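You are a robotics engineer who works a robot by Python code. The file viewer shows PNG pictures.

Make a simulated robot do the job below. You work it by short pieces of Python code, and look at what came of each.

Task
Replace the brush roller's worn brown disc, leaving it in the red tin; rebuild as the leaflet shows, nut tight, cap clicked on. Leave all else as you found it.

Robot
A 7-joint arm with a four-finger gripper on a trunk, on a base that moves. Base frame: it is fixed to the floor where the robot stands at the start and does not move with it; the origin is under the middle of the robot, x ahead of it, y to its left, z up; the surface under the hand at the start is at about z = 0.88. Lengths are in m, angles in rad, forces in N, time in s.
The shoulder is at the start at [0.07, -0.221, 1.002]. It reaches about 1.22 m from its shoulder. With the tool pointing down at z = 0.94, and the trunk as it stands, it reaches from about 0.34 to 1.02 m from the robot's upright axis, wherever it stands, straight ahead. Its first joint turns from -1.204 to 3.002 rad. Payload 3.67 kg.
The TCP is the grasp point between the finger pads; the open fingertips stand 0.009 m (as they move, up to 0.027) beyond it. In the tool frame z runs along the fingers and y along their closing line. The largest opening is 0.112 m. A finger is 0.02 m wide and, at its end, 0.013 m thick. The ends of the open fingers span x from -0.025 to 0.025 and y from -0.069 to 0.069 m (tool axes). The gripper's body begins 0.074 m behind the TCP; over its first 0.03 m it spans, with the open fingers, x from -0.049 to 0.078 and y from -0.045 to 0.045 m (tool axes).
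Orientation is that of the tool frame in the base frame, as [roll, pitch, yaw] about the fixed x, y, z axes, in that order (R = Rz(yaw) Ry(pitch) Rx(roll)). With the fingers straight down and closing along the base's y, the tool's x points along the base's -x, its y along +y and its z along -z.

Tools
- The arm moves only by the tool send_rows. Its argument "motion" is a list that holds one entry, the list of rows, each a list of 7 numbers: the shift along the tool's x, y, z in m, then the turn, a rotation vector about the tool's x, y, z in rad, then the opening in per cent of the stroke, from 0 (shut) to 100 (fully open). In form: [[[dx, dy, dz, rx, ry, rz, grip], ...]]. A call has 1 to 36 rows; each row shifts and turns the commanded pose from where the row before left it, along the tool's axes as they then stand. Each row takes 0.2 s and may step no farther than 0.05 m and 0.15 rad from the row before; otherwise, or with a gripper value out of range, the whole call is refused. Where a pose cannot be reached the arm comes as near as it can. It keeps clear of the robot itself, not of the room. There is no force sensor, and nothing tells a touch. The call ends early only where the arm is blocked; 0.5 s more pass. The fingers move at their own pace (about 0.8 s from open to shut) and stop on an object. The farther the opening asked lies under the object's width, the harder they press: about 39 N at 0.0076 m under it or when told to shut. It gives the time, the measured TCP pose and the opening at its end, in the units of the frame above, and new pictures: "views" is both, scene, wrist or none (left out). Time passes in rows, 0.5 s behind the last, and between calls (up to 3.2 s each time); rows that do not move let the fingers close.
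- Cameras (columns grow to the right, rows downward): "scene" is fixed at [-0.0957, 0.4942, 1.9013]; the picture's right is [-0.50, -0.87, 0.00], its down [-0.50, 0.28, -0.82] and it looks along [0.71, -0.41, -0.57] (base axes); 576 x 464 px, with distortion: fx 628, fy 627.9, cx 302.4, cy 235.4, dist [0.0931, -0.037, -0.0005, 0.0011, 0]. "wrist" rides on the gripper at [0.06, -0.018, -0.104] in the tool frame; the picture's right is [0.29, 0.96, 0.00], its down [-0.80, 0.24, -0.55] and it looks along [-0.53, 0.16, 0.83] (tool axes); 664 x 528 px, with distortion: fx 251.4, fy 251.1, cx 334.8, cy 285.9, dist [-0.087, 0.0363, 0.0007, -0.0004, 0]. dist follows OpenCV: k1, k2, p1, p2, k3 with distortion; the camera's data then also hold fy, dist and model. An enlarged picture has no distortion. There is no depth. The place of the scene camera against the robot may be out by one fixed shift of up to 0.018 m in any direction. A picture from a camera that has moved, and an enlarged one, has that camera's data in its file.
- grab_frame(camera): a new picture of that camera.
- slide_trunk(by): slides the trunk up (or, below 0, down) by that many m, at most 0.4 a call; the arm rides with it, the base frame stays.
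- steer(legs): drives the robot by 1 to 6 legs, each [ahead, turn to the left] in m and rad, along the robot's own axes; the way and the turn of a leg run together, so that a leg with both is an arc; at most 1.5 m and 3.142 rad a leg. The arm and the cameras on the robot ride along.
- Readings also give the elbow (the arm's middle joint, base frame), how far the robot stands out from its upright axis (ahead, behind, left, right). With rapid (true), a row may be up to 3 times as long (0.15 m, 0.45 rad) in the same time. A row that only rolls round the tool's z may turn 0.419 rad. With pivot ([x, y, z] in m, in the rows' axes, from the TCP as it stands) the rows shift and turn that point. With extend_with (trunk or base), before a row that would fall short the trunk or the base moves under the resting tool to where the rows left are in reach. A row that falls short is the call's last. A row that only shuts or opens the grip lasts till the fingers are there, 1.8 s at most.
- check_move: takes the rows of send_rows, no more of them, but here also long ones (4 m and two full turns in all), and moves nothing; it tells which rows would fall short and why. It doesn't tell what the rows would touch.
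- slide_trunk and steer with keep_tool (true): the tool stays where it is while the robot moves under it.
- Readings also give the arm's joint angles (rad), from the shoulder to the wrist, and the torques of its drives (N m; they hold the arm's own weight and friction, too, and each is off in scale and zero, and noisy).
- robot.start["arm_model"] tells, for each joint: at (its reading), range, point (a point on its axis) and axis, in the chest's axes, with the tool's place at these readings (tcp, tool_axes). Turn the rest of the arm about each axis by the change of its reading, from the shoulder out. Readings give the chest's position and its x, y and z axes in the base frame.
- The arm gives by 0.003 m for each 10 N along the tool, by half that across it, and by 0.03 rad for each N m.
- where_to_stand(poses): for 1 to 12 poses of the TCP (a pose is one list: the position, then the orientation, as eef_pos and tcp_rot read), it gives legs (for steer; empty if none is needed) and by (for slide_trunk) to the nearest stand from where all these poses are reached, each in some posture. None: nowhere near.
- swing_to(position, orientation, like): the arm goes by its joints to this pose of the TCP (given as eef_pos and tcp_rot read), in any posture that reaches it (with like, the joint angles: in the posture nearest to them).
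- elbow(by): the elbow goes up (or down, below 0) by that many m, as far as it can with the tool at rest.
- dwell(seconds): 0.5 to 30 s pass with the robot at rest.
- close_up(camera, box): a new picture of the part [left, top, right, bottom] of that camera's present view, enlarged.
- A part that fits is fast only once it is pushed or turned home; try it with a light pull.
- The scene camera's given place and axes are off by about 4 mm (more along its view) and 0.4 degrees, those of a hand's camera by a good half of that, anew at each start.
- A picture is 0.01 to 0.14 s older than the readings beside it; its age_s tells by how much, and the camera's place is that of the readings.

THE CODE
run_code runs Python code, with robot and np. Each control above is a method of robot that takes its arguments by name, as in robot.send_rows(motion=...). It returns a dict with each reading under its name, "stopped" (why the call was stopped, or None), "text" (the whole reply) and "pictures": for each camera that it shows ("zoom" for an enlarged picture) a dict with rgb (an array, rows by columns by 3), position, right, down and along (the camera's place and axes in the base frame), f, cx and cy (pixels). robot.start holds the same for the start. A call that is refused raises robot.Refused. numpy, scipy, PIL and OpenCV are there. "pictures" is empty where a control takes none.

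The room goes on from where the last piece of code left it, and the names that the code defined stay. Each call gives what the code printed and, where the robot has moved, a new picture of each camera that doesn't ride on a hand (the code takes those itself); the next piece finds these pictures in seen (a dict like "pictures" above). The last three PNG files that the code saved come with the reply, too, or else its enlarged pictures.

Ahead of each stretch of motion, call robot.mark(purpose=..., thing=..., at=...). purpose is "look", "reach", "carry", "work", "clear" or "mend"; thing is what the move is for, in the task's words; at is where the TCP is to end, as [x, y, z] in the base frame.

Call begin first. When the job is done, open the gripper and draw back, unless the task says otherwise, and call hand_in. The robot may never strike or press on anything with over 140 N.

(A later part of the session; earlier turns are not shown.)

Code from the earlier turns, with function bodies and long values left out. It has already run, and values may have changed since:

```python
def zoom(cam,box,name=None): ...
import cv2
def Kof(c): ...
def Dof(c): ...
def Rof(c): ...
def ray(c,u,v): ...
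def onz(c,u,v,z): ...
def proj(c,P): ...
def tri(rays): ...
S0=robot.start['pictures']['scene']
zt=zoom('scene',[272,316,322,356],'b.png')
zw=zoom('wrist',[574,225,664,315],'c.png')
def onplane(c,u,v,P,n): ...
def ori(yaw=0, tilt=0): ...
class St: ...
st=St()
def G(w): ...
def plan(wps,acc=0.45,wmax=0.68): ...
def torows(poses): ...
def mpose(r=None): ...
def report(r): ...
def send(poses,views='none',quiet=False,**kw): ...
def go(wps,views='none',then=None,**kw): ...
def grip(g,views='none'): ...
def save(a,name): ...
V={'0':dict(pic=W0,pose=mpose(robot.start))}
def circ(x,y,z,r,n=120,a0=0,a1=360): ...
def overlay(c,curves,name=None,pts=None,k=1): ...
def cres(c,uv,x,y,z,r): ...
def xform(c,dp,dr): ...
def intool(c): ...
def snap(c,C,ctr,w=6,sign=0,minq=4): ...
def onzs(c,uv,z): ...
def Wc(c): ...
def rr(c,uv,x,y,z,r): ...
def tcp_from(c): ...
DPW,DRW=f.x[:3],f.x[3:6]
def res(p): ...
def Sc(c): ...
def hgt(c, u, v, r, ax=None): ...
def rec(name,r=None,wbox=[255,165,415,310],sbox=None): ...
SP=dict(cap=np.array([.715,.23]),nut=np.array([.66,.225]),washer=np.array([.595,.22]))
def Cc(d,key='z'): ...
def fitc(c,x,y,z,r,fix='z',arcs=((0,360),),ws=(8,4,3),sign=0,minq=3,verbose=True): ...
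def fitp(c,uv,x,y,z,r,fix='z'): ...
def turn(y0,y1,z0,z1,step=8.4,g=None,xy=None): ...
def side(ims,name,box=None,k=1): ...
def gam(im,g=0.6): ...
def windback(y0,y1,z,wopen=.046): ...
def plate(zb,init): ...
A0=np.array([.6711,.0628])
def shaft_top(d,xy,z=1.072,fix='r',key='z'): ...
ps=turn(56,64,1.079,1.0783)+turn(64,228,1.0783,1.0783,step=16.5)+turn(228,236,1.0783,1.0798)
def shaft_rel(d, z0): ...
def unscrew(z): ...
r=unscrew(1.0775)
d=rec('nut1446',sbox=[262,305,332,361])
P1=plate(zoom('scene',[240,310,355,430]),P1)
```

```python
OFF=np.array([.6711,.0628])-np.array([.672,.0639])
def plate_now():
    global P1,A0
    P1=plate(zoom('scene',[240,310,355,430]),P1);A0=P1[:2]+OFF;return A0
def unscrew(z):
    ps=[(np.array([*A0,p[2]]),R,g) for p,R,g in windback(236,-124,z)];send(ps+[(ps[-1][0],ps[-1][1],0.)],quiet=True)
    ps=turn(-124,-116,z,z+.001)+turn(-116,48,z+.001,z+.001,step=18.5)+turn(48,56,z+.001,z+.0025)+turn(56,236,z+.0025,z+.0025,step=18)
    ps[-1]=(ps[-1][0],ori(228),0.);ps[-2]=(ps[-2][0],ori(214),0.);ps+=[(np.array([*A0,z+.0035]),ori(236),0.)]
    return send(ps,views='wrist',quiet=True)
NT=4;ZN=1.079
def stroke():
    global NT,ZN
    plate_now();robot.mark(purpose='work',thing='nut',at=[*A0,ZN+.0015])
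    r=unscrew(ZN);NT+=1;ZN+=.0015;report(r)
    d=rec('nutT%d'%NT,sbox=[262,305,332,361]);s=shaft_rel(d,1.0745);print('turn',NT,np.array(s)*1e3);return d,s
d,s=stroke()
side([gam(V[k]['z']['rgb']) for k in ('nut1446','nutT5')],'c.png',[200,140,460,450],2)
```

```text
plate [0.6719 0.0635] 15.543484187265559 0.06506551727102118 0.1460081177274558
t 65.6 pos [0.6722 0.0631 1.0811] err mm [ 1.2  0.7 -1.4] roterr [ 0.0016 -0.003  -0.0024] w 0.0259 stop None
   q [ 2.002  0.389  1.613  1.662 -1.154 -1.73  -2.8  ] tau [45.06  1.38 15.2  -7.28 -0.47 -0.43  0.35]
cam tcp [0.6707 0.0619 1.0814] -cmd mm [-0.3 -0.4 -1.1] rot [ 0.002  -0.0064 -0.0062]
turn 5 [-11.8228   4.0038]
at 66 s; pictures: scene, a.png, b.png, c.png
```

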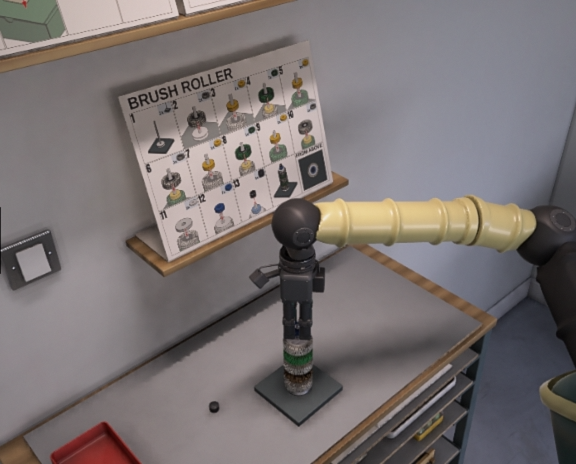

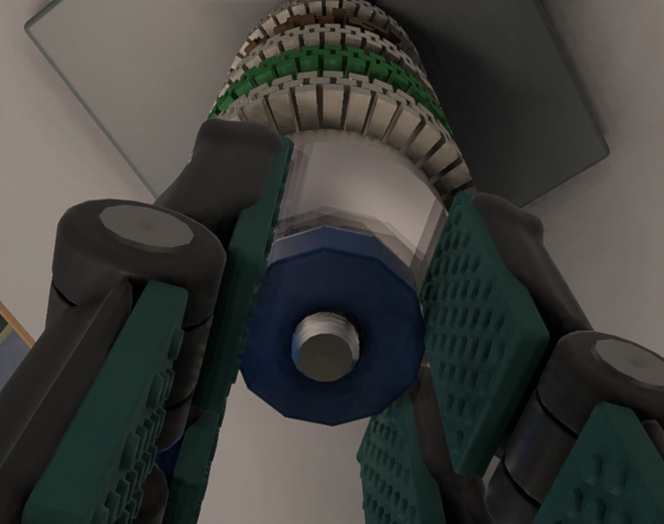

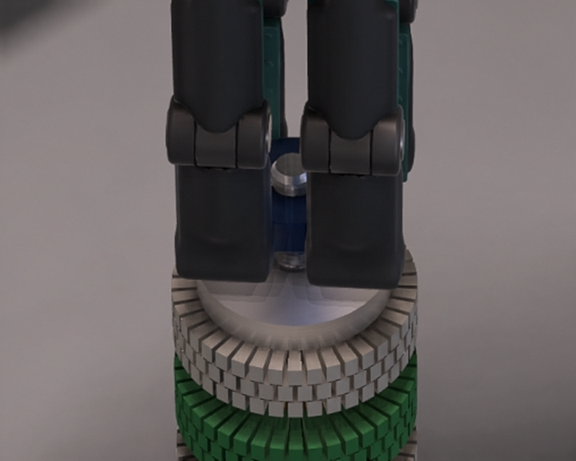

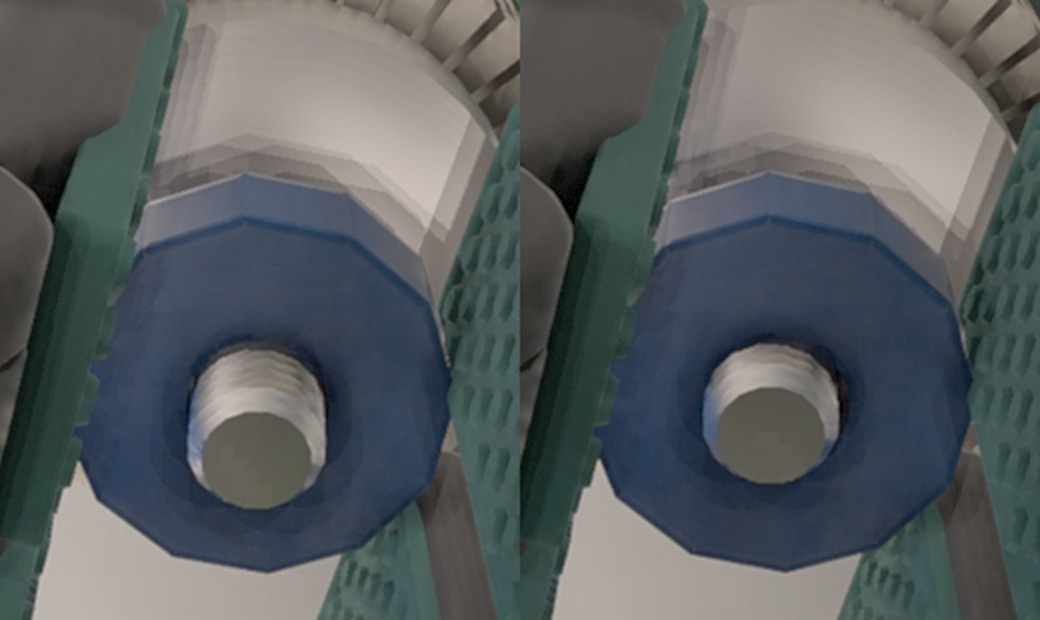

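```python
plate_now()
robot.mark(purpose='carry',thing='nut',at=[*SP['nut'],0.9205])
r=go([dict(p=[*A0,1.087],v=0.02),dict(p=[*A0,1.113],v=0.05)],views='wrist')
d=rec('nutoff',sbox=[262,305,332,361]);plate_now()
d['z2']=zoom('scene',[280,314,316,344],'c.png')
```

```text
plate [0.6719 0.0634] 15.5543865746419 0.06506260548808677 0.14456875362686694
t 66.8 pos [0.6701 0.0618 1.1121] err mm [-0.9 -0.5 -0.9] roterr [ 0.001  -0.0038 -0.0024] w 0.0259 stop None
   q [ 2.039  0.38   1.62   1.625 -1.122 -1.758 -2.817] tau [43.33  0.32 14.63 -7.34 -0.28 -0.3   0.33]
cam tcp [0.6705 0.0615 1.1127] -cmd mm [-0.5 -0.8 -0.3] rot [ 0.0008 -0.0058 -0.0034]
plate [0.6719 0.0634] 15.55928304074891 0.0650553865125634 0.13553555696843578
at 67 s; pictures: scene, a.png, b.png, c.png
```

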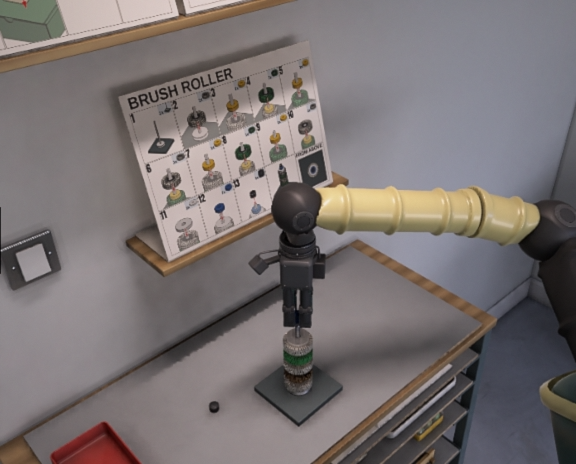

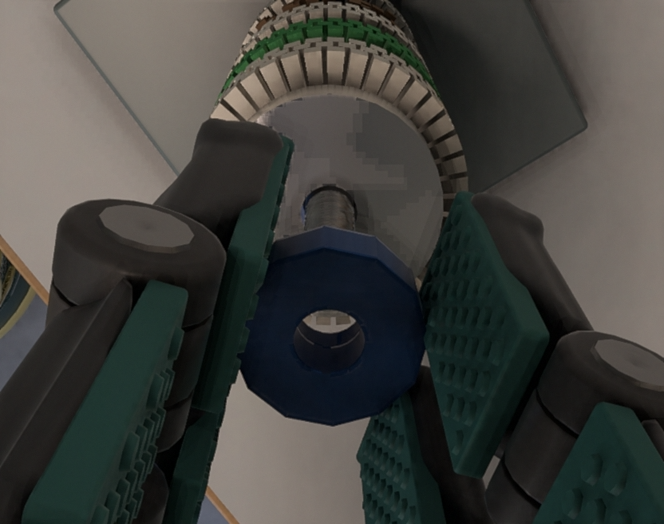

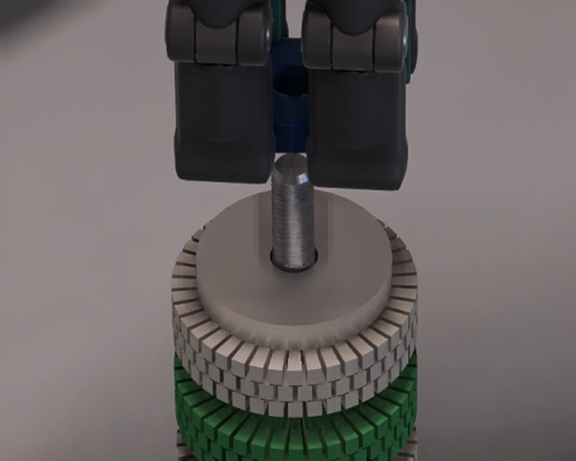

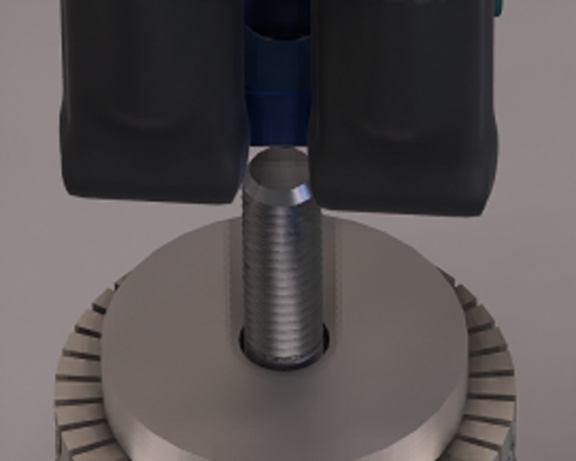

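```python
d=V['nutoff'];c=Cc(d);p=d['cmd'][0]
d['z3']=zoom('wrist',[305,215,375,275],'a.png')
top=[(329,248),(381,259),(416,294),(425,338),(413,381),(378,414),(332,425),(286,416),(252,386)]
b=fitp(c,top,p[0],p[1],p[2]-.016,.0149,'r');print('top rel',(b[:3]-p)*1e3)
b2=fitp(c,top,p[0],p[1],p[2]-.016,.0149,'z')
print('bottom corner z rel',[(hgt(c,u,v,.0149,b[:2])-p[2])*1e3 for u,v in [(329,248),(329,226.5),(377,237)]])
h=fitc(c,b[0],b[1],b[2],.0056,fix='z',ws=(5,3),minq=1.5)
a=fitc(c,*A0,1.043,.023,fix='r',arcs=((0,100),),ws=(8,4,3))
cs=Sc(d['z2']);ax=P1[:2]
print('scene: shaft top',hgt(cs,279,191,.004,ax),'washer hole',onz(cs,284,342,1.043),'nut side',hgt(cs,279,93,.0145,ax),hgt(cs,279,146,.0145,ax))
print('hole dia',(330-238)/(d['z2']['f']/1.21)*1e3,'shaft',(324-244)/(d['z2']['f']/1.2)*1e3)
side([gam(zt['rgb']),gam(V['capoff']['zs']['rgb'])],'b.png')
save(gam(cv2.resize(zw['rgb'][200:450,320:664],None,fx=2.5,fy=2.5,interpolation=cv2.INTER_CUBIC)),'c.png')
```

```text
fitp [ 671.04   62.26 1095.9    14.9 ] [ 0.    0.3   0.04 -0.42 -0.16  0.22  0.21  0.21 -0.44]
top rel [  0.0492  -0.0385 -17.1017]
fitp [ 671.23   62.8  1097.     14.76] [ 0.01  0.3   0.05 -0.42 -0.16  0.22  0.21  0.22 -0.42]
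bottom corner z rel [np.float64(-17.107133734161508), np.float64(-25.68258530558909), np.float64(-26.241459910745668)]
fit [ 670.94   62.28 1095.9     5.38] n 120 med 0.08
fit [ 670.83   63.33 1042.52   23.  ] n 33 med 0.09
scene: shaft top 1.0718142257583991 washer hole [0.671  0.0637 1.043 ] nut side 1.0980109126814912 1.0893047707670718
hole dia 11.494062983995871 shaft 9.91223541559112
at 67 s; pictures: a.png, b.png, c.png
```

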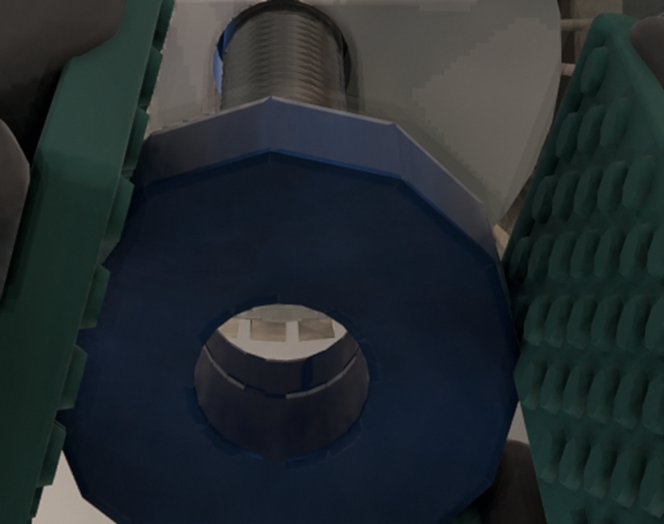

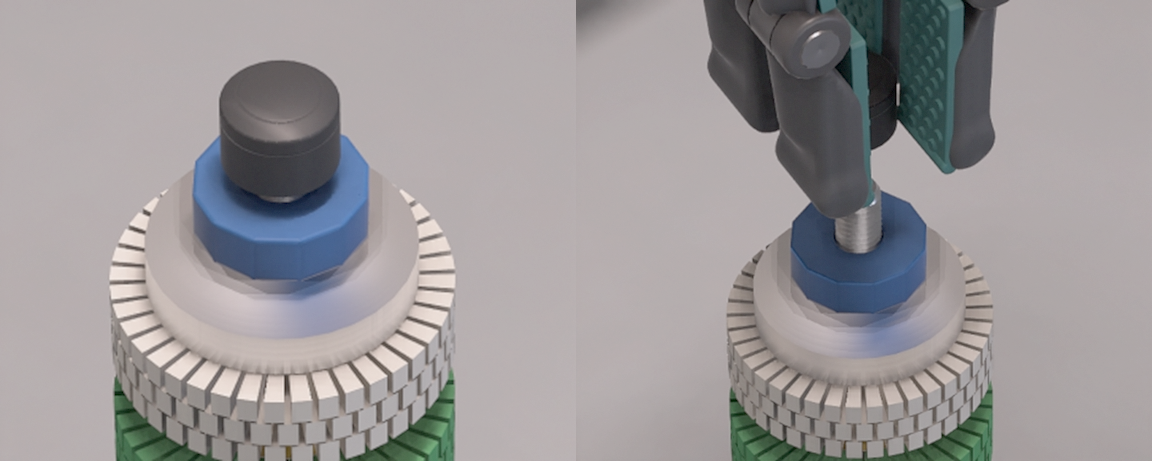

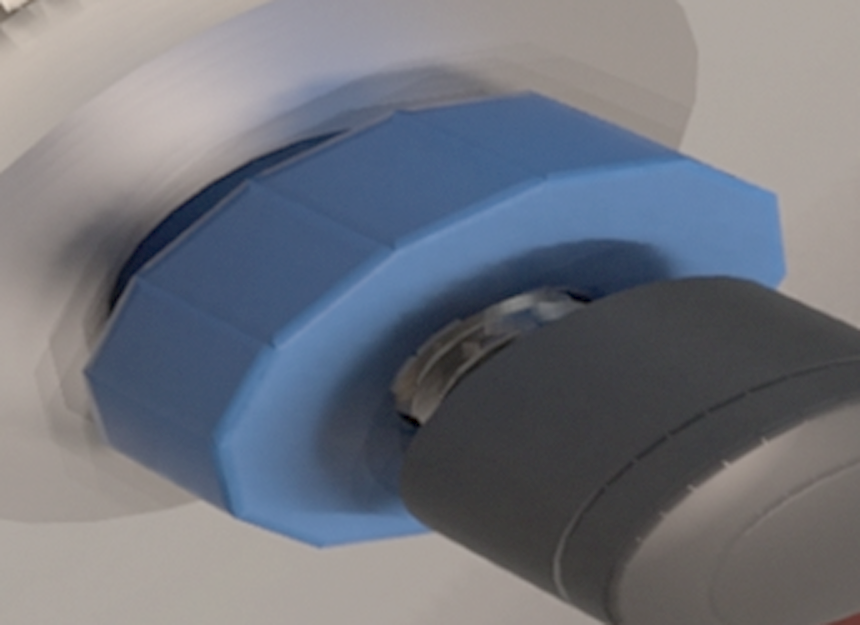

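```python
x,y=SP['nut']
r=go([dict(p=[.667,.13,1.125],R=ori(150),r=0.03),dict(p=[x,y,1.11],R=ori(70),r=0.06),dict(p=[x,y,0.945],R=ori(0)),dict(p=[x,y,0.9222],v=0.04)],views='wrist')
d=rec('nutdown');print(r['elbow'])
```

```text
t 74.0 pos [0.6597 0.2251 0.9228] err mm [-0.3  0.1  0.6] roterr [-0.0016  0.003   0.0006] w 0.0259 stop None
   q [ 2.403 -0.112  0.848  1.588 -0.555 -1.026  1.056] tau [ 39.69  14.54   6.91 -13.64  -0.3   -0.17   0.44]
cam tcp [0.6613 0.2254 0.9225] -cmd mm [1.3 0.4 0.3] rot [-0.0001  0.0017 -0.    ]
[0.431, -0.1337, 1.3646]
at 74 s; pictures: scene, a.png, b.png
```

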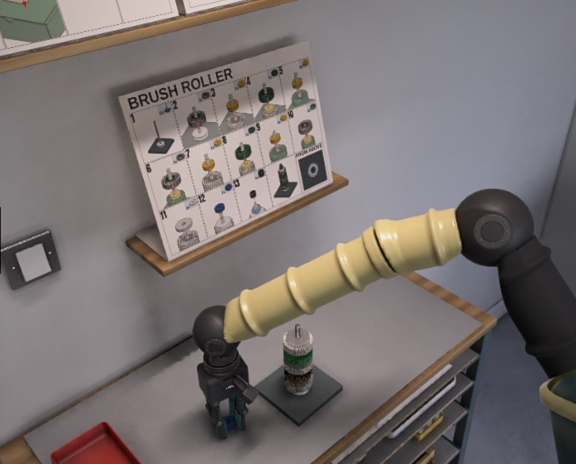

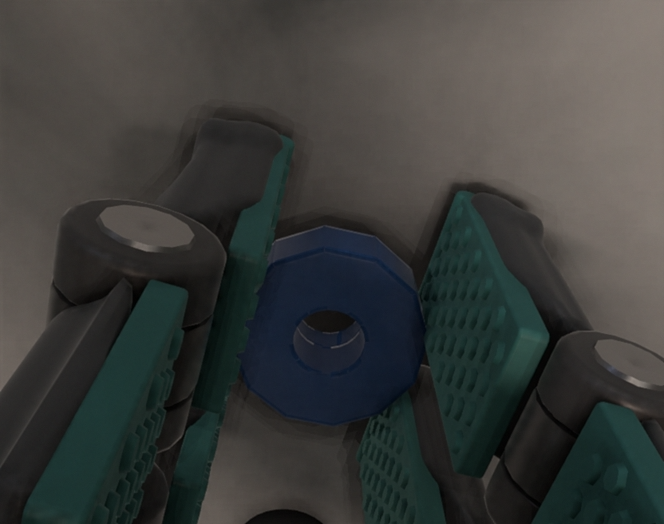

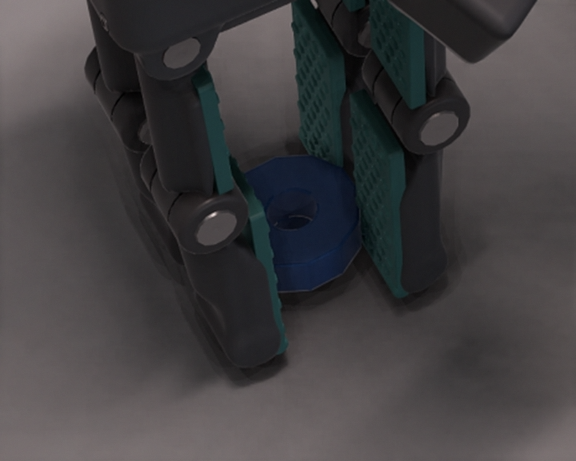

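```python
def tipz(d,uv,key='z'):
    c=xform(intool(d[key]),DPW,DRW);o,dd=ray(c,*uv);return (o+dd*(0.025-o[0])/dd[0])*1e3
for k,uv in (('capgrip',(429,183)),('nut60',(455,191)),('nutre1',(521,212)),('nutpre',(537,271))): print(k,V[k]['w'],tipz(V[k],uv))
print('open',tipz(V['0'],(456,254),'pic'))
def release(thing,w,up):
    p=st.p.copy();robot.mark(purpose='clear',thing=thing,at=[p[0],p[1],p[2]+up]);return send([(p,st.R,G(w))],quiet=True)
release('nut',.066,.03)
A0=np.array([.6709,.0628])
robot.mark(purpose='reach',thing='washer',at=[*A0,1.062])
r=go([dict(p=[x,y,1.12],r=0.06),dict(p=[*A0,1.12],r=0.025),dict(p=[*A0,1.085],v=0.12)],views='wrist')
d=rec('wpre',wbox=[245,140,425,300],sbox=[262,305,332,361]);c=Cc(d)
a=fitc(c,*A0,1.043,.023,fix='r',ws=(10,5,3));e=fitc(c,*A0,1.035,.029,fix='r',ws=(10,5,3));s=fitc(c,*A0,1.072,.004,fix='z',ws=(10,5,3))
overlay(c,[circ(*a),circ(*e),circ(*s)],'a.png')
zn=zoom('scene',[200,390,250,440],'c.png')
```

```text
capgrip 0.0174 [25.      7.6514 24.8774]
nut60 0.026 [25.     11.6756 24.8257]
nutre1 0.0458 [25.     21.9891 24.3418]
nutpre 0.05 [25.     24.8539 24.8635]
open [25.     55.1535  7.2484]
t 77.7 pos [0.6712 0.0628 1.0841] err mm [ 0.3  0.  -0.9] roterr [-0.0016  0.003   0.0006] w 0.0658 stop None
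   q [ 2.574  0.187  0.846  1.656 -0.562 -1.258  0.906] tau [ 36.55   5.86   7.7  -13.91  -0.32  -0.32   0.39]
cam tcp [0.6713 0.0613 1.0835] -cmd mm [ 0.4 -1.5 -1.5] rot [-0.0014  0.003  -0.0007]
fit [ 671.5    63.56 1043.17   23.  ] n 118 med 0.05
fit [ 671.45   63.52 1034.85   29.  ] n 116 med 0.05
fit [ 671.48   63.72 1072.      3.94] n 113 med 0.04
at 78 s; pictures: scene, b.png, a.png, c.png
```

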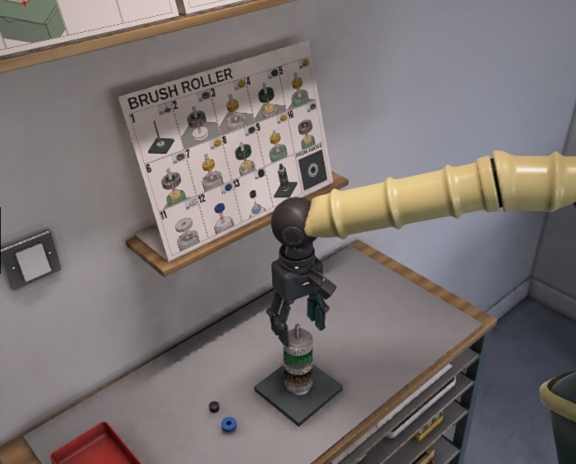

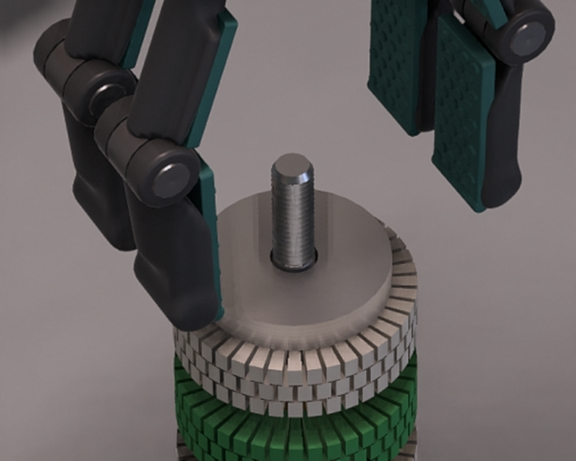

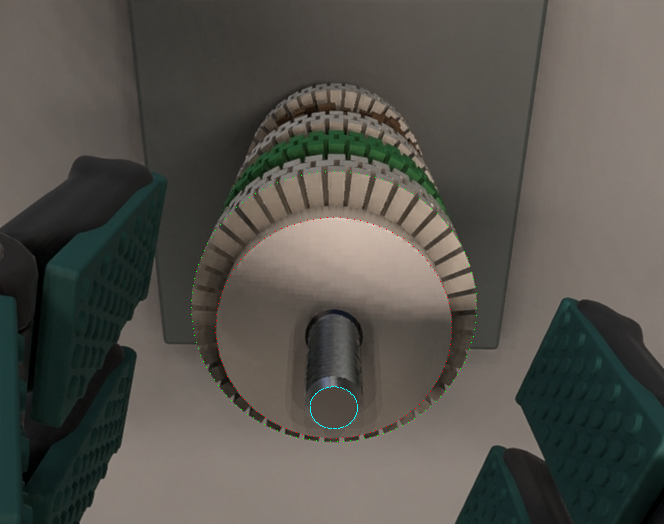

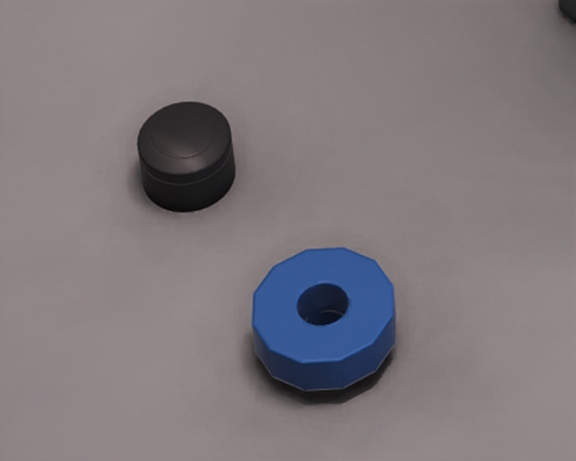

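```python
ZC=0.8925;A0=np.array([.6715,.0636])
r=go([dict(p=[*A0,1.0607],v=0.08)],then=G(.035),views='wrist')
d=rec('wgrip',wbox=[245,140,425,300],sbox=[262,305,332,361]);c=Cc(d)
a=fitc(c,*A0,1.043,.023,fix='r',arcs=((140,220),(-30,30)),ws=(10,5,3));s=fitc(c,*A0,1.072,.004,fix='z',ws=(10,5,3))
```

```text
t 79.3 pos [0.6712 0.0612 1.0604] err mm [-0.3 -2.4 -0.3] roterr [-0.0026  0.005   0.0006] w 0.0477 stop None
   q [ 2.562  0.182  0.827  1.681 -0.571 -1.22   0.911] tau [ 35.94   1.77   8.85 -14.15   0.36   0.87   0.45]
cam tcp [0.6722 0.0599 1.0623] -cmd mm [ 0.7 -3.7  1.6] rot [-0.0047  0.0027 -0.0016]
fit [ 669.03   63.77 1046.69   23.  ] n 42 med 0.12
fit [ 670.34   64.78 1072.      4.47] n 81 med 0.24
at 79 s; pictures: scene, a.png, b.png
```

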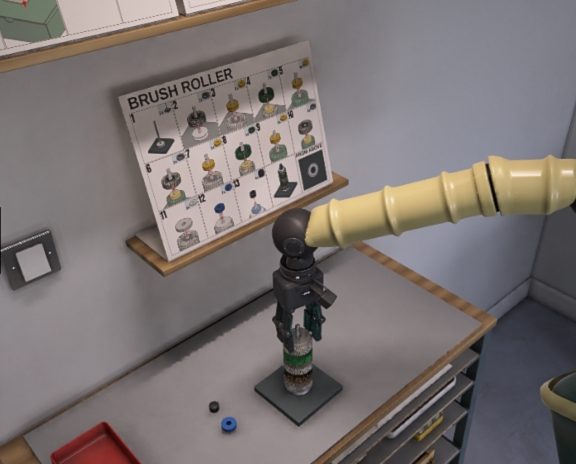

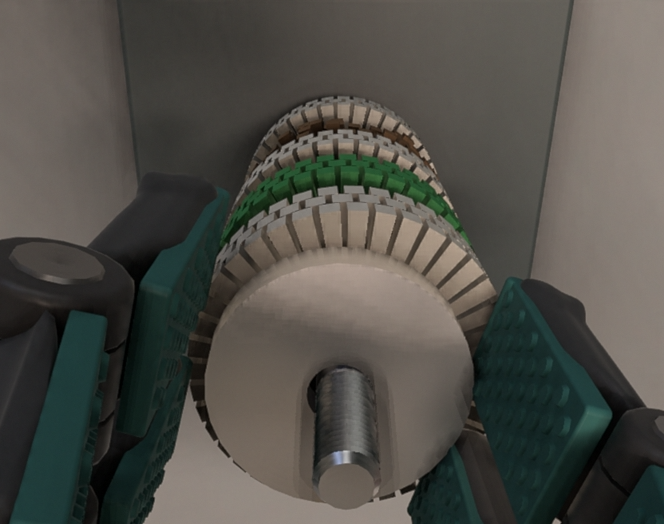

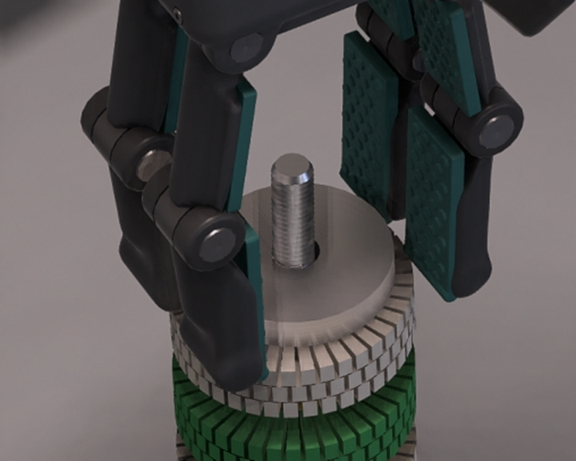

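```python
robot.mark(purpose='mend',thing='washer',at=[*A0,1.063])
send([(st.p.copy(),st.R,G(.062)),(np.array([*A0,1.0632]),st.R,G(.062)),(np.array([*A0,1.0632]),st.R,G(.062))],quiet=True)
r=grip(G(.035),views='wrist')
d=rec('wgrip',wbox=[245,140,425,300],sbox=[262,305,332,361]);c=Cc(d)
a=fitc(c,*A0,1.043,.023,fix='r',ws=(10,5,3));s=fitc(c,*A0,1.072,.004,fix='z',ws=(10,5,3));plate_now()
```

```text
t 81.6 pos [0.6702 0.0638 1.0629] err mm [-1.3  0.2 -0.3] roterr [-0.0036  0.004  -0.0016] w 0.043 stop None
   q [ 2.564  0.178  0.829  1.679 -0.567 -1.222  0.909] tau [ 35.79   5.37   6.54 -14.03  -0.24  -0.46   0.21]
cam tcp [0.6714 0.0636 1.0627] -cmd mm [-0.1 -0.  -0.5] rot [-0.0026  0.0043 -0.001 ]
fit [ 671.57   63.45 1042.76   23.  ] n 109 med 0.04
fit [ 671.76   63.72 1072.      3.94] n 107 med 0.04
plate [0.672  0.0635] 15.637097354004379 0.06492805304242596 0.09656003226050924
at 82 s; pictures: scene, a.png, b.png
```

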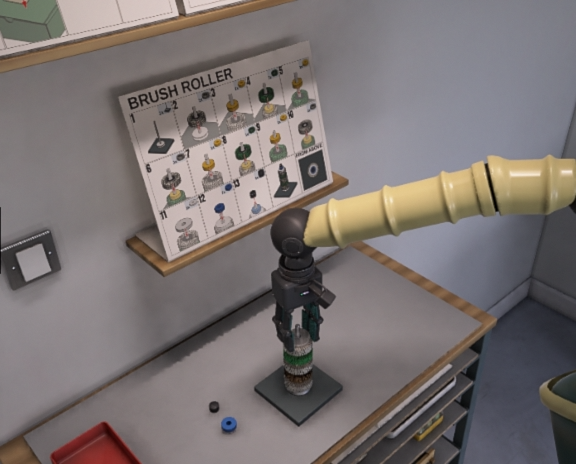

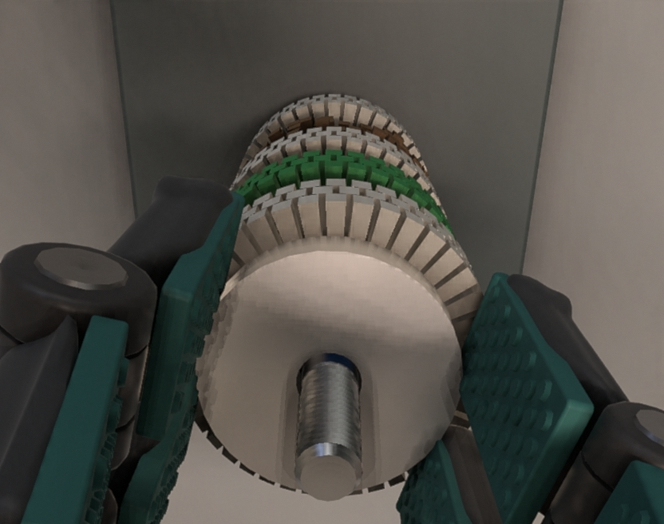

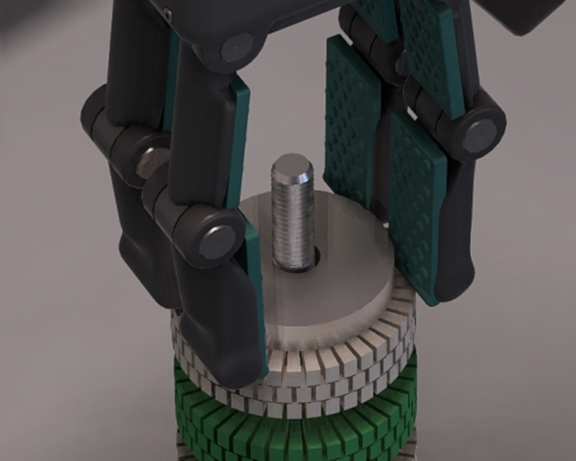

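```python
ZC=0.8912;OFF=np.array([-.0004,.0002]);A0=P1[:2]+OFF;ZT=1.072
def carry_out(thing,xy,drop,wbox=[245,140,425,300]):
    """drop: from the TCP down to the part's underside"""
    zc=ZT+max(drop,.027)+.006;zp=ZC+drop+.0004
    robot.mark(purpose='carry',thing=thing,at=[*xy,zp])
    r=go([dict(p=[*A0,zc],v=0.10),dict(p=[*A0,zc+.022],r=0.02,v=0.15),dict(p=[*xy,zc+.022],r=0.055),dict(p=[*xy,zp+.015]),dict(p=[*xy,zp],v=0.04)],views='wrist')
    return rec(thing+'down',wbox=wbox)
d=carry_out('washer',SP['washer'],.0284);plate_now()
```

```text
t 85.1 pos [0.5953 0.221  0.9193] err mm [ 0.3  1.  -0.7] roterr [-0.0004  0.001   0.0006] w 0.043 stop None
   q [ 2.485 -0.106  0.873  1.742 -0.534 -0.948  1.126] tau [ 35.81  15.53   5.44 -13.39  -0.2   -0.15   0.41]
cam tcp [0.5957 0.2215 0.919 ] -cmd mm [ 0.7  1.5 -1. ] rot [-0.0002  0.0012 -0.0015]
plate [0.672  0.0634] 15.41862119927988 0.06495398343376169 0.09388733669667138
at 85 s; pictures: scene, a.png, b.png
```

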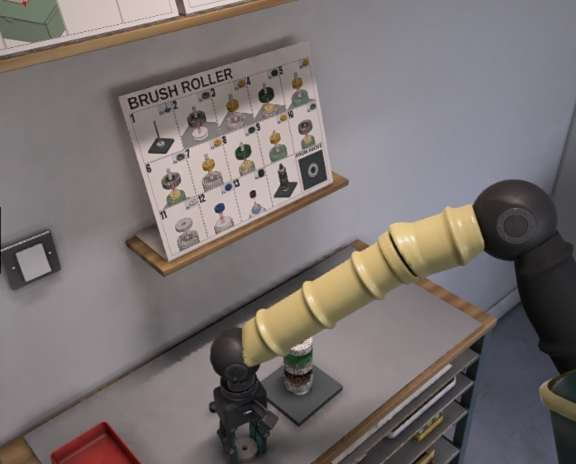

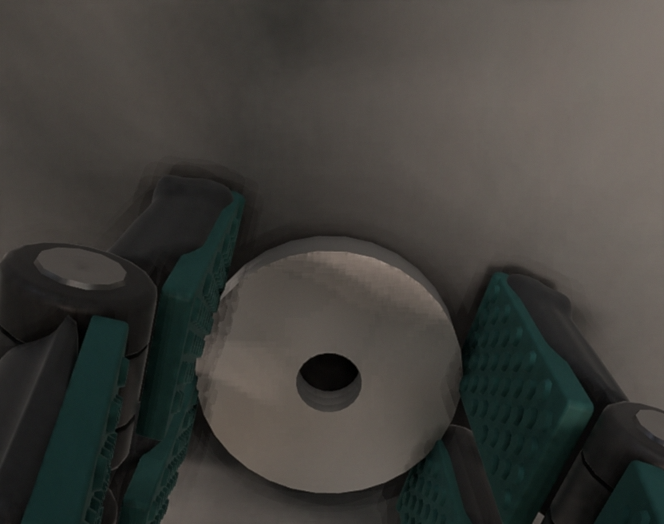

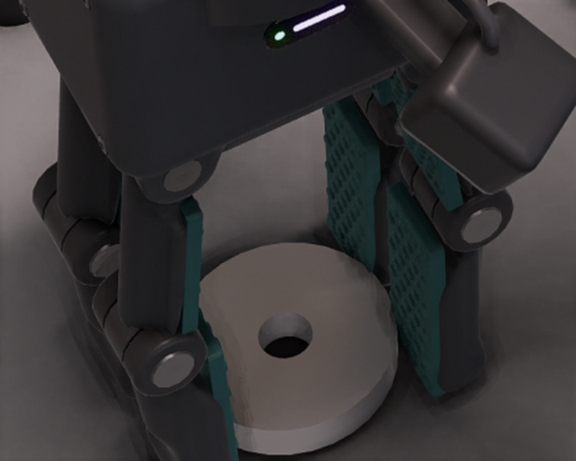

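```python
WB=[235,130,435,320]
def reach_axis(thing,z,w,name):
    x,y=st.p[:2];robot.mark(purpose='reach',thing=thing,at=[*A0,z])
    r=go([dict(p=[x,y,0.96],v=0.15),dict(p=[x,y,1.122],r=0.055,g=G(w)),dict(p=[*A0,1.122],r=0.025),dict(p=[*A0,z+.03],v=0.15),dict(p=[*A0,z],v=0.08)],views='wrist')
    u,v=proj(Sc(S0),[*A0,z-.01])[0]
    return rec(name,wbox=WB,sbox=[int(u)-38,int(v)-34,int(u)+38,int(v)+27])
release('washer',.062,.04)
d=reach_axis('top white disc',1.0475,.078,'d1pre');c=Cc(d)
e=fitc(c,*A0,1.035,.029,fix='r',ws=(10,5,3));s=fitc(c,*A0,1.072,.004,fix='z',ws=(10,5,3))
```

```text
t 89.0 pos [0.6715 0.064  1.0455] err mm [-0.1  0.4 -2. ] roterr [ 0.0016  0.001  -0.0006] w 0.0778 stop None
   q [ 2.55   0.18   0.824  1.7   -0.581 -1.189  0.922] tau [ 36.62   5.04   8.22 -13.87  -0.27  -0.1    0.4 ]
cam tcp [0.6709 0.0632 1.0459] -cmd mm [-0.7 -0.4 -1.6] rot [ 0.0026  0.0013 -0.0031]
fit [ 671.54   63.96 1035.12   29.  ] n 111 med 0.06
fit [ 672.11   63.76 1072.      3.98] n 120 med 0.03
at 89 s; pictures: scene, a.png, b.png
```

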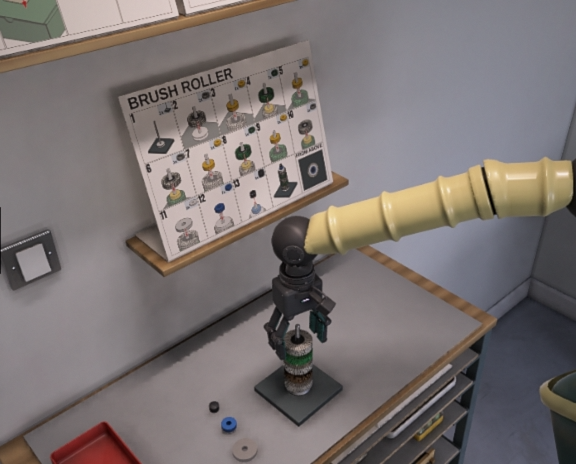

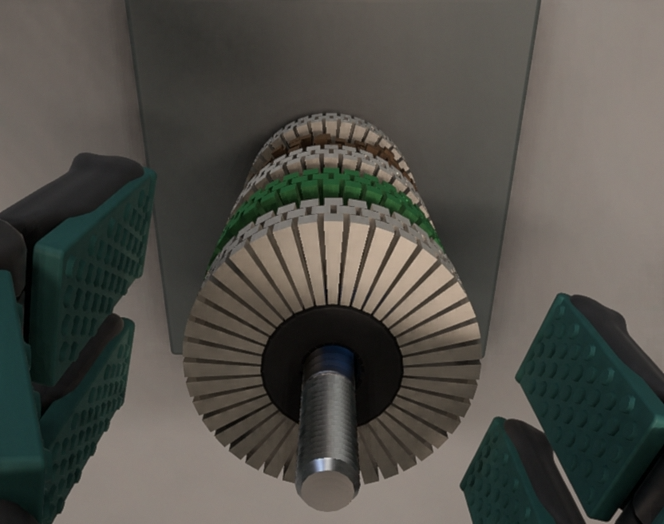

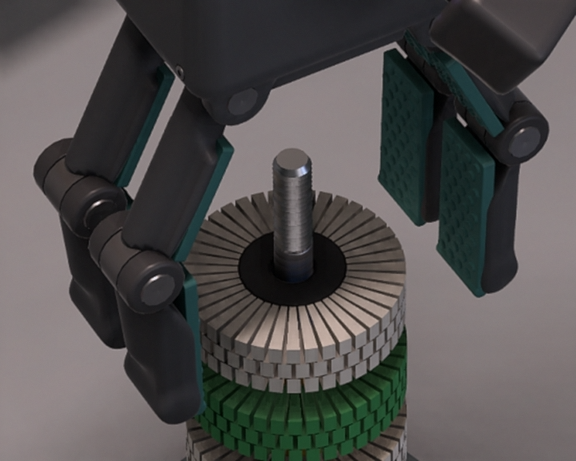

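```python
SP.update(d1=np.array([.78,-.175]),d2=np.array([.71,-.175]),d3=np.array([.64,-.175]),s1=np.array([.76,-.085]),s2=np.array([.69,-.085]),s3=np.array([.62,-.085]))
r=grip(G(.051),views='wrist');d=rec('d1grip',wbox=WB);c=Cc(d)
e=fitc(c,*A0,1.035,.029,fix='r',ws=(10,5,3))
assert abs(r['grip_width']-.055)<.003
A0=np.array([.6717,.0638])
d=carry_out('top white disc',SP['d1'],st.p[2]-(e[2]-.016),wbox=WB);V['d1down']=d;plate_now()
```

```text
t 90.1 pos [0.6726 0.0635 1.0464] err mm [ 1.  -0.1 -1.1] roterr [ 0.0046 -0.002  -0.0026] w 0.0566 stop None
   q [ 2.552  0.18   0.824  1.7   -0.581 -1.189  0.922] tau [ 36.49   3.58   7.77 -13.2    0.1   -0.52   0.3 ]
cam tcp [0.6713 0.0634 1.0458] -cmd mm [-0.3 -0.2 -1.7] rot [ 0.0033 -0.0008 -0.0008]
fit [ 670.61   63.24 1035.41   29.  ] n 112 med 0.15
t 94.2 pos [ 0.7778 -0.1754  0.9196] err mm [-2.2 -0.4 -0.1] roterr [ 0.0026 -0.     -0.0026] w 0.0566 stop None
   q [ 2.389  0.456  0.618  1.676 -0.819 -1.117  0.677] tau [ 42.8   -5.95  10.93 -11.76  -0.13  -0.32   0.36]
cam tcp [ 0.7797 -0.1755  0.92  ] -cmd mm [-0.3 -0.5  0.3] rot [ 0.0039  0.0011 -0.0015]
plate [0.6719 0.0635] 15.520647234729267 0.06507080827682928 0.15419231546541512
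at 94 s; pictures: scene, a.png, b.png
```

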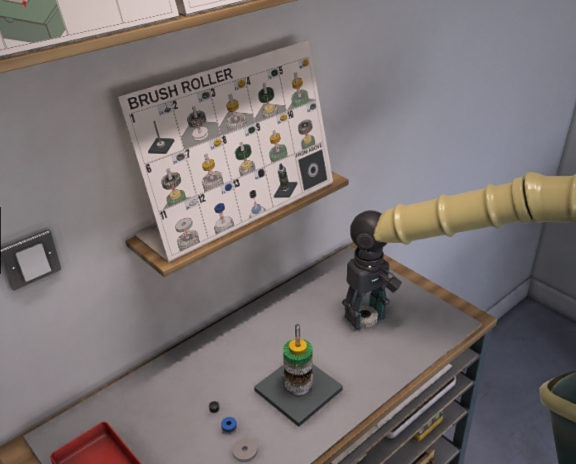

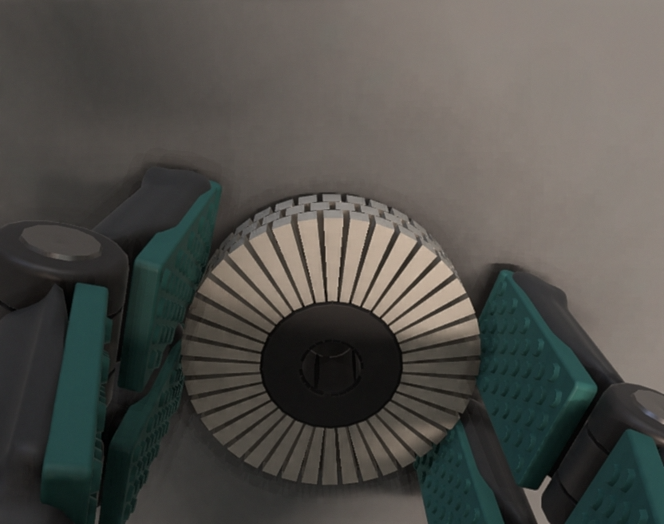

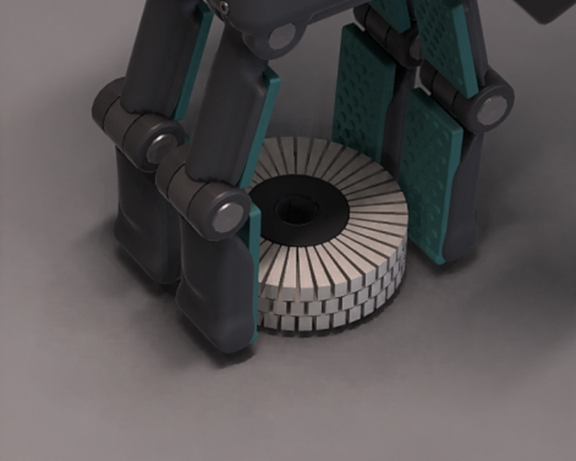

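```python
z1=zoom('scene',[270,318,326,366],'a.png');cs=Sc(z1);ax=P1[:2]
s=fitc(cs,*ax,1.072,.004,fix='z',ws=(12,5,3))
a=fitc(cs,*ax,1.019,.016,fix='z',ws=(16,8,3))
e=fitc(cs,*ax,1.009,.029,fix='z',ws=(10,5,3))
overlay(cs,[circ(*s),circ(*a),circ(*e),circ(a[0],a[1],a[2]-.01,a[3],a0=70,a1=230)],'b.png',k=1.5);
```

```text
fit [ 671.88   63.44 1072.      3.92] n 120 med 0.02
fit [ 671.86   63.53 1019.     16.84] n 110 med 0.05
fit [ 671.45   63.74 1009.     28.72] n 114 med 0.1
at 94 s; pictures: a.png, b.png
```

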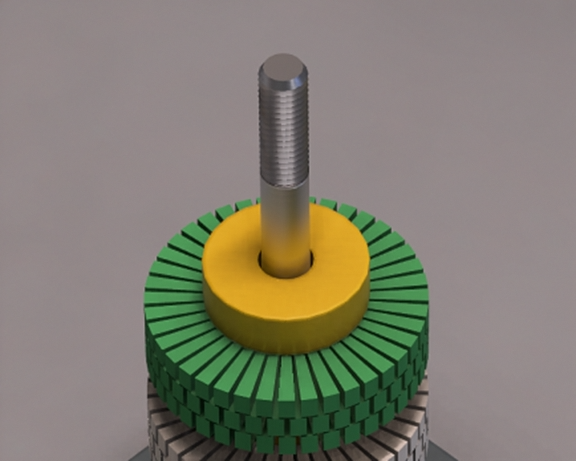

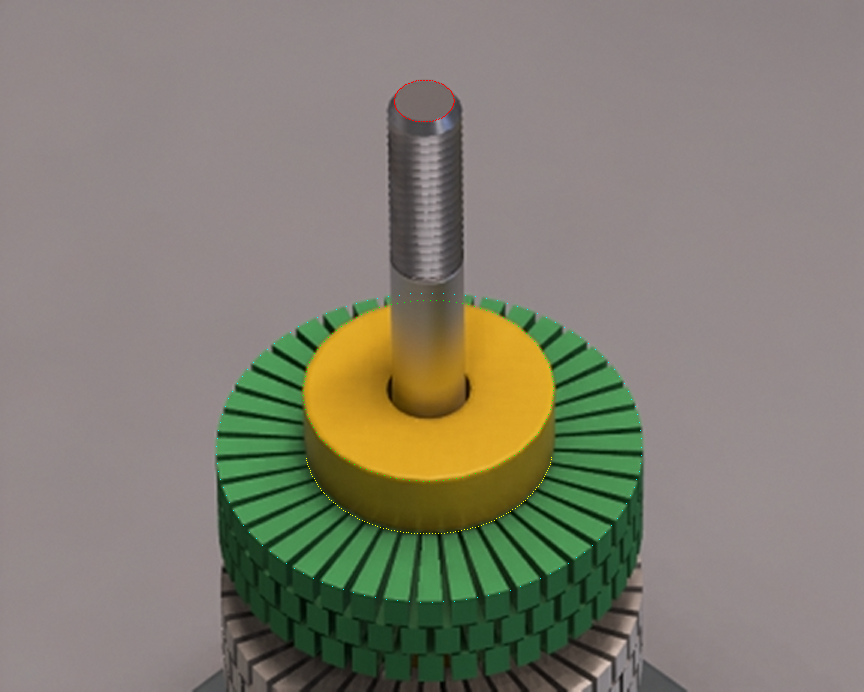

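```python
release('top white disc',.074,.04)
d=reach_axis('top spacer',1.0382,.052,'s1pre');c=Cc(d)
a=fitc(c,*A0,1.019,.017,fix='r',ws=(10,5,3));s=fitc(c,*A0,1.009,.029,fix='r',arcs=((130,230),),ws=(10,5,3))
assert np.linalg.norm(a[:2]-A0)<.0015 and abs(a[2]-1.019)<.002
r=grip(G(.026),views='wrist');d=rec('s1grip',wbox=WB);c=Cc(d);save(d['z'],'c.png')
a=fitc(c,*A0,1.019,.017,fix='r',ws=(10,5,3))
assert abs(r['grip_width']-.032)<.002
d=carry_out('top spacer',SP['s1'],.0292,wbox=WB);V['s1down']=d;plate_now()
```

```text
t 98.6 pos [0.6711 0.0639 1.0384] err mm [-0.4  0.2  0.2] roterr [-0.0006 -0.001  -0.0026] w 0.0517 stop None
   q [ 2.548  0.176  0.819  1.705 -0.583 -1.176  0.923] tau [ 37.61   4.79   8.03 -13.36  -0.2   -0.23   0.37]
cam tcp [0.6711 0.0624 1.0379] -cmd mm [-0.4 -1.2 -0.3] rot [ 0.0029  0.0016 -0.0025]
fit [ 671.09   63.65 1018.41   17.  ] n 115 med 0.06
fit [ 668.43   61.03 1018.96   29.  ] n 31 med 0.2
t 99.3 pos [0.6707 0.0649 1.0388] err mm [-0.8  1.2  0.6] roterr [-0.0006 -0.001  -0.0026] w 0.0313 stop None
   q [ 2.548  0.176  0.819  1.705 -0.581 -1.176  0.923] tau [ 37.62   4.23   6.85 -14.5   -0.15  -0.14   0.43]
cam tcp [0.6712 0.0643 1.0366] -cmd mm [-0.3  0.6 -1.6] rot [ 0.0035  0.0024 -0.0018]
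fit [ 671.45   63.39 1018.33   17.  ] n 108 med 0.08
t 103.0 pos [ 0.7593 -0.0849  0.9205] err mm [-0.7  0.1 -0.3] roterr [-0.0006 -0.001  -0.0026] w 0.0313 stop None
   q [ 2.389  0.339  0.665  1.698 -0.768 -1.077  0.782] tau [ 43.27  -3.17  10.07 -12.08  -0.11  -0.27   0.52]
cam tcp [ 0.7606 -0.0859  0.9226] -cmd mm [ 0.6 -0.9  1.8] rot [ 0.002   0.0008 -0.0012]
plate [0.6719 0.0635] 15.541904182241954 0.06507271036164754 0.14566390354827513
at 103 s; pictures: scene, c.png, a.png, b.png
```

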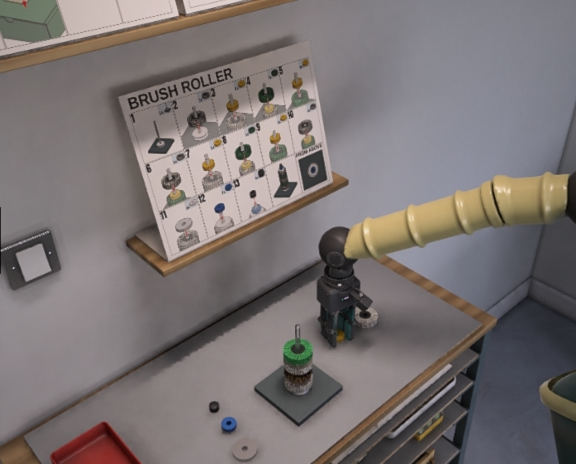

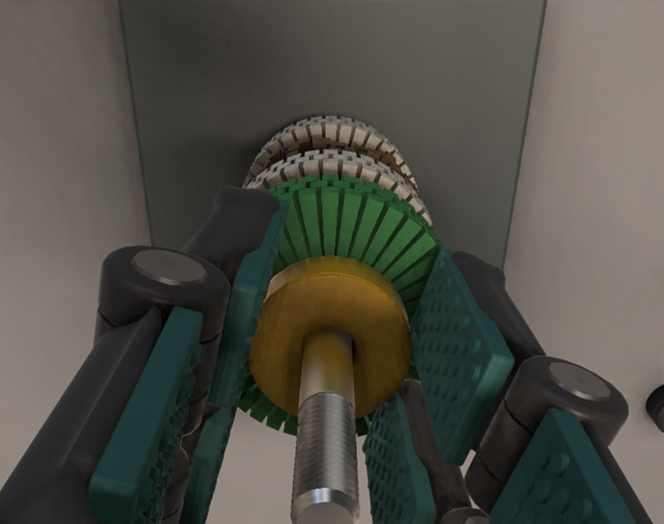

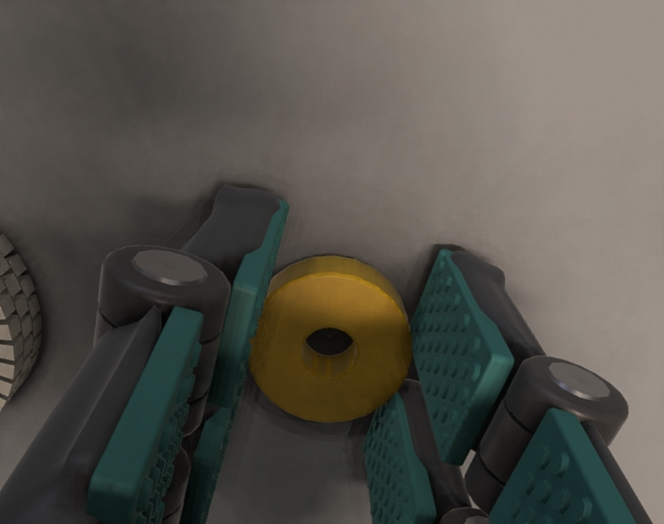

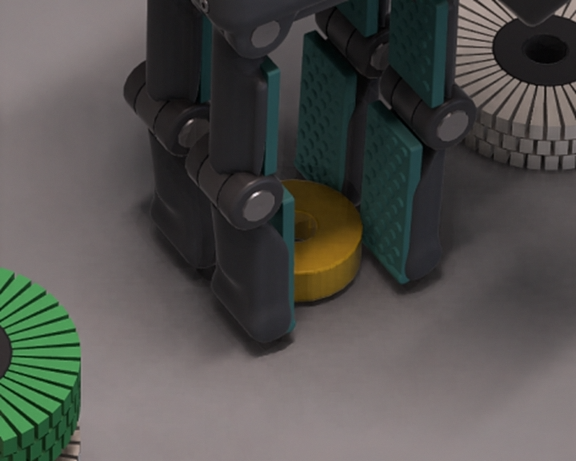

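```python
def take(thing,key,ztop,rad,h,zg,wopen,wgrip,wexp,wrel_prev,prev):
    global A0
    release(prev,wrel_prev,.04)
    d=reach_axis(thing,zg,wopen,key+'pre');c=Cc(d)
    a=fitc(c,*A0,ztop,rad,fix='r',ws=(10,5,3))
    assert np.linalg.norm(a[:2]-A0)<.0017 and abs(a[2]-ztop)<.002
    r=grip(G(wgrip),views='wrist');d=rec(key+'grip',wbox=WB);c=Cc(d);save(d['z'],'c.png')
    a=fitc(c,*A0,ztop,rad,fix='r',ws=(10,5,3))
    assert abs(r['grip_width']-wexp)<.002
    d=carry_out(thing,SP[key],zg-(ztop-h),wbox=WB);V[key+'down']=d;plate_now()
take('green disc','d2',1.009,.029,.016,1.022,.078,.051,.0566,.050,'top spacer')
```

```text
t 106.9 pos [0.6723 0.0645 1.0226] err mm [0.8 0.8 0.6] roterr [ 0.0006 -0.001  -0.0026] w 0.0786 stop None
   q [ 2.531  0.175  0.815  1.719 -0.599 -1.152  0.935] tau [ 36.71   5.24   7.26 -13.71  -0.17  -0.12   0.4 ]
cam tcp [0.673  0.0644 1.0226] -cmd mm [1.6 0.8 0.6] rot [ 0.0038  0.0008 -0.0011]
fit [ 670.97   62.5  1007.24   29.  ] n 106 med 0.06
t 107.8 pos [0.6721 0.0641 1.0226] err mm [0.6 0.4 0.6] roterr [-0.0006 -0.003  -0.0026] w 0.0561 stop None
   q [ 2.532  0.175  0.815  1.721 -0.599 -1.15   0.935] tau [ 37.16   3.33   8.08 -12.98   0.    -0.13   0.41]
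cam tcp [0.6728 0.064  1.0226] -cmd mm [1.4 0.4 0.6] rot [ 0.003   0.0001 -0.0011]
fit [ 670.89   63.51 1008.05   29.  ] n 108 med 0.12
t 112.0 pos [ 0.7081 -0.1752  0.9205] err mm [-1.9 -0.2 -0.1] roterr [ 0.0006 -0.001  -0.0006] w 0.0561 stop None
   q [ 2.482  0.506  0.597  1.866 -0.853 -1.07   0.771] tau [ 37.76  -8.07  10.65 -11.13  -0.39  -0.2    0.4 ]
cam tcp [ 0.7102 -0.1745  0.9195] -cmd mm [ 0.2  0.5 -1.1] rot [ 0.0031  0.0006 -0.0013]
plate [0.6719 0.0635] 15.522237375202796 0.0650613602818239 0.16066862689190914
at 112 s; pictures: scene, c.png, a.png, b.png
```

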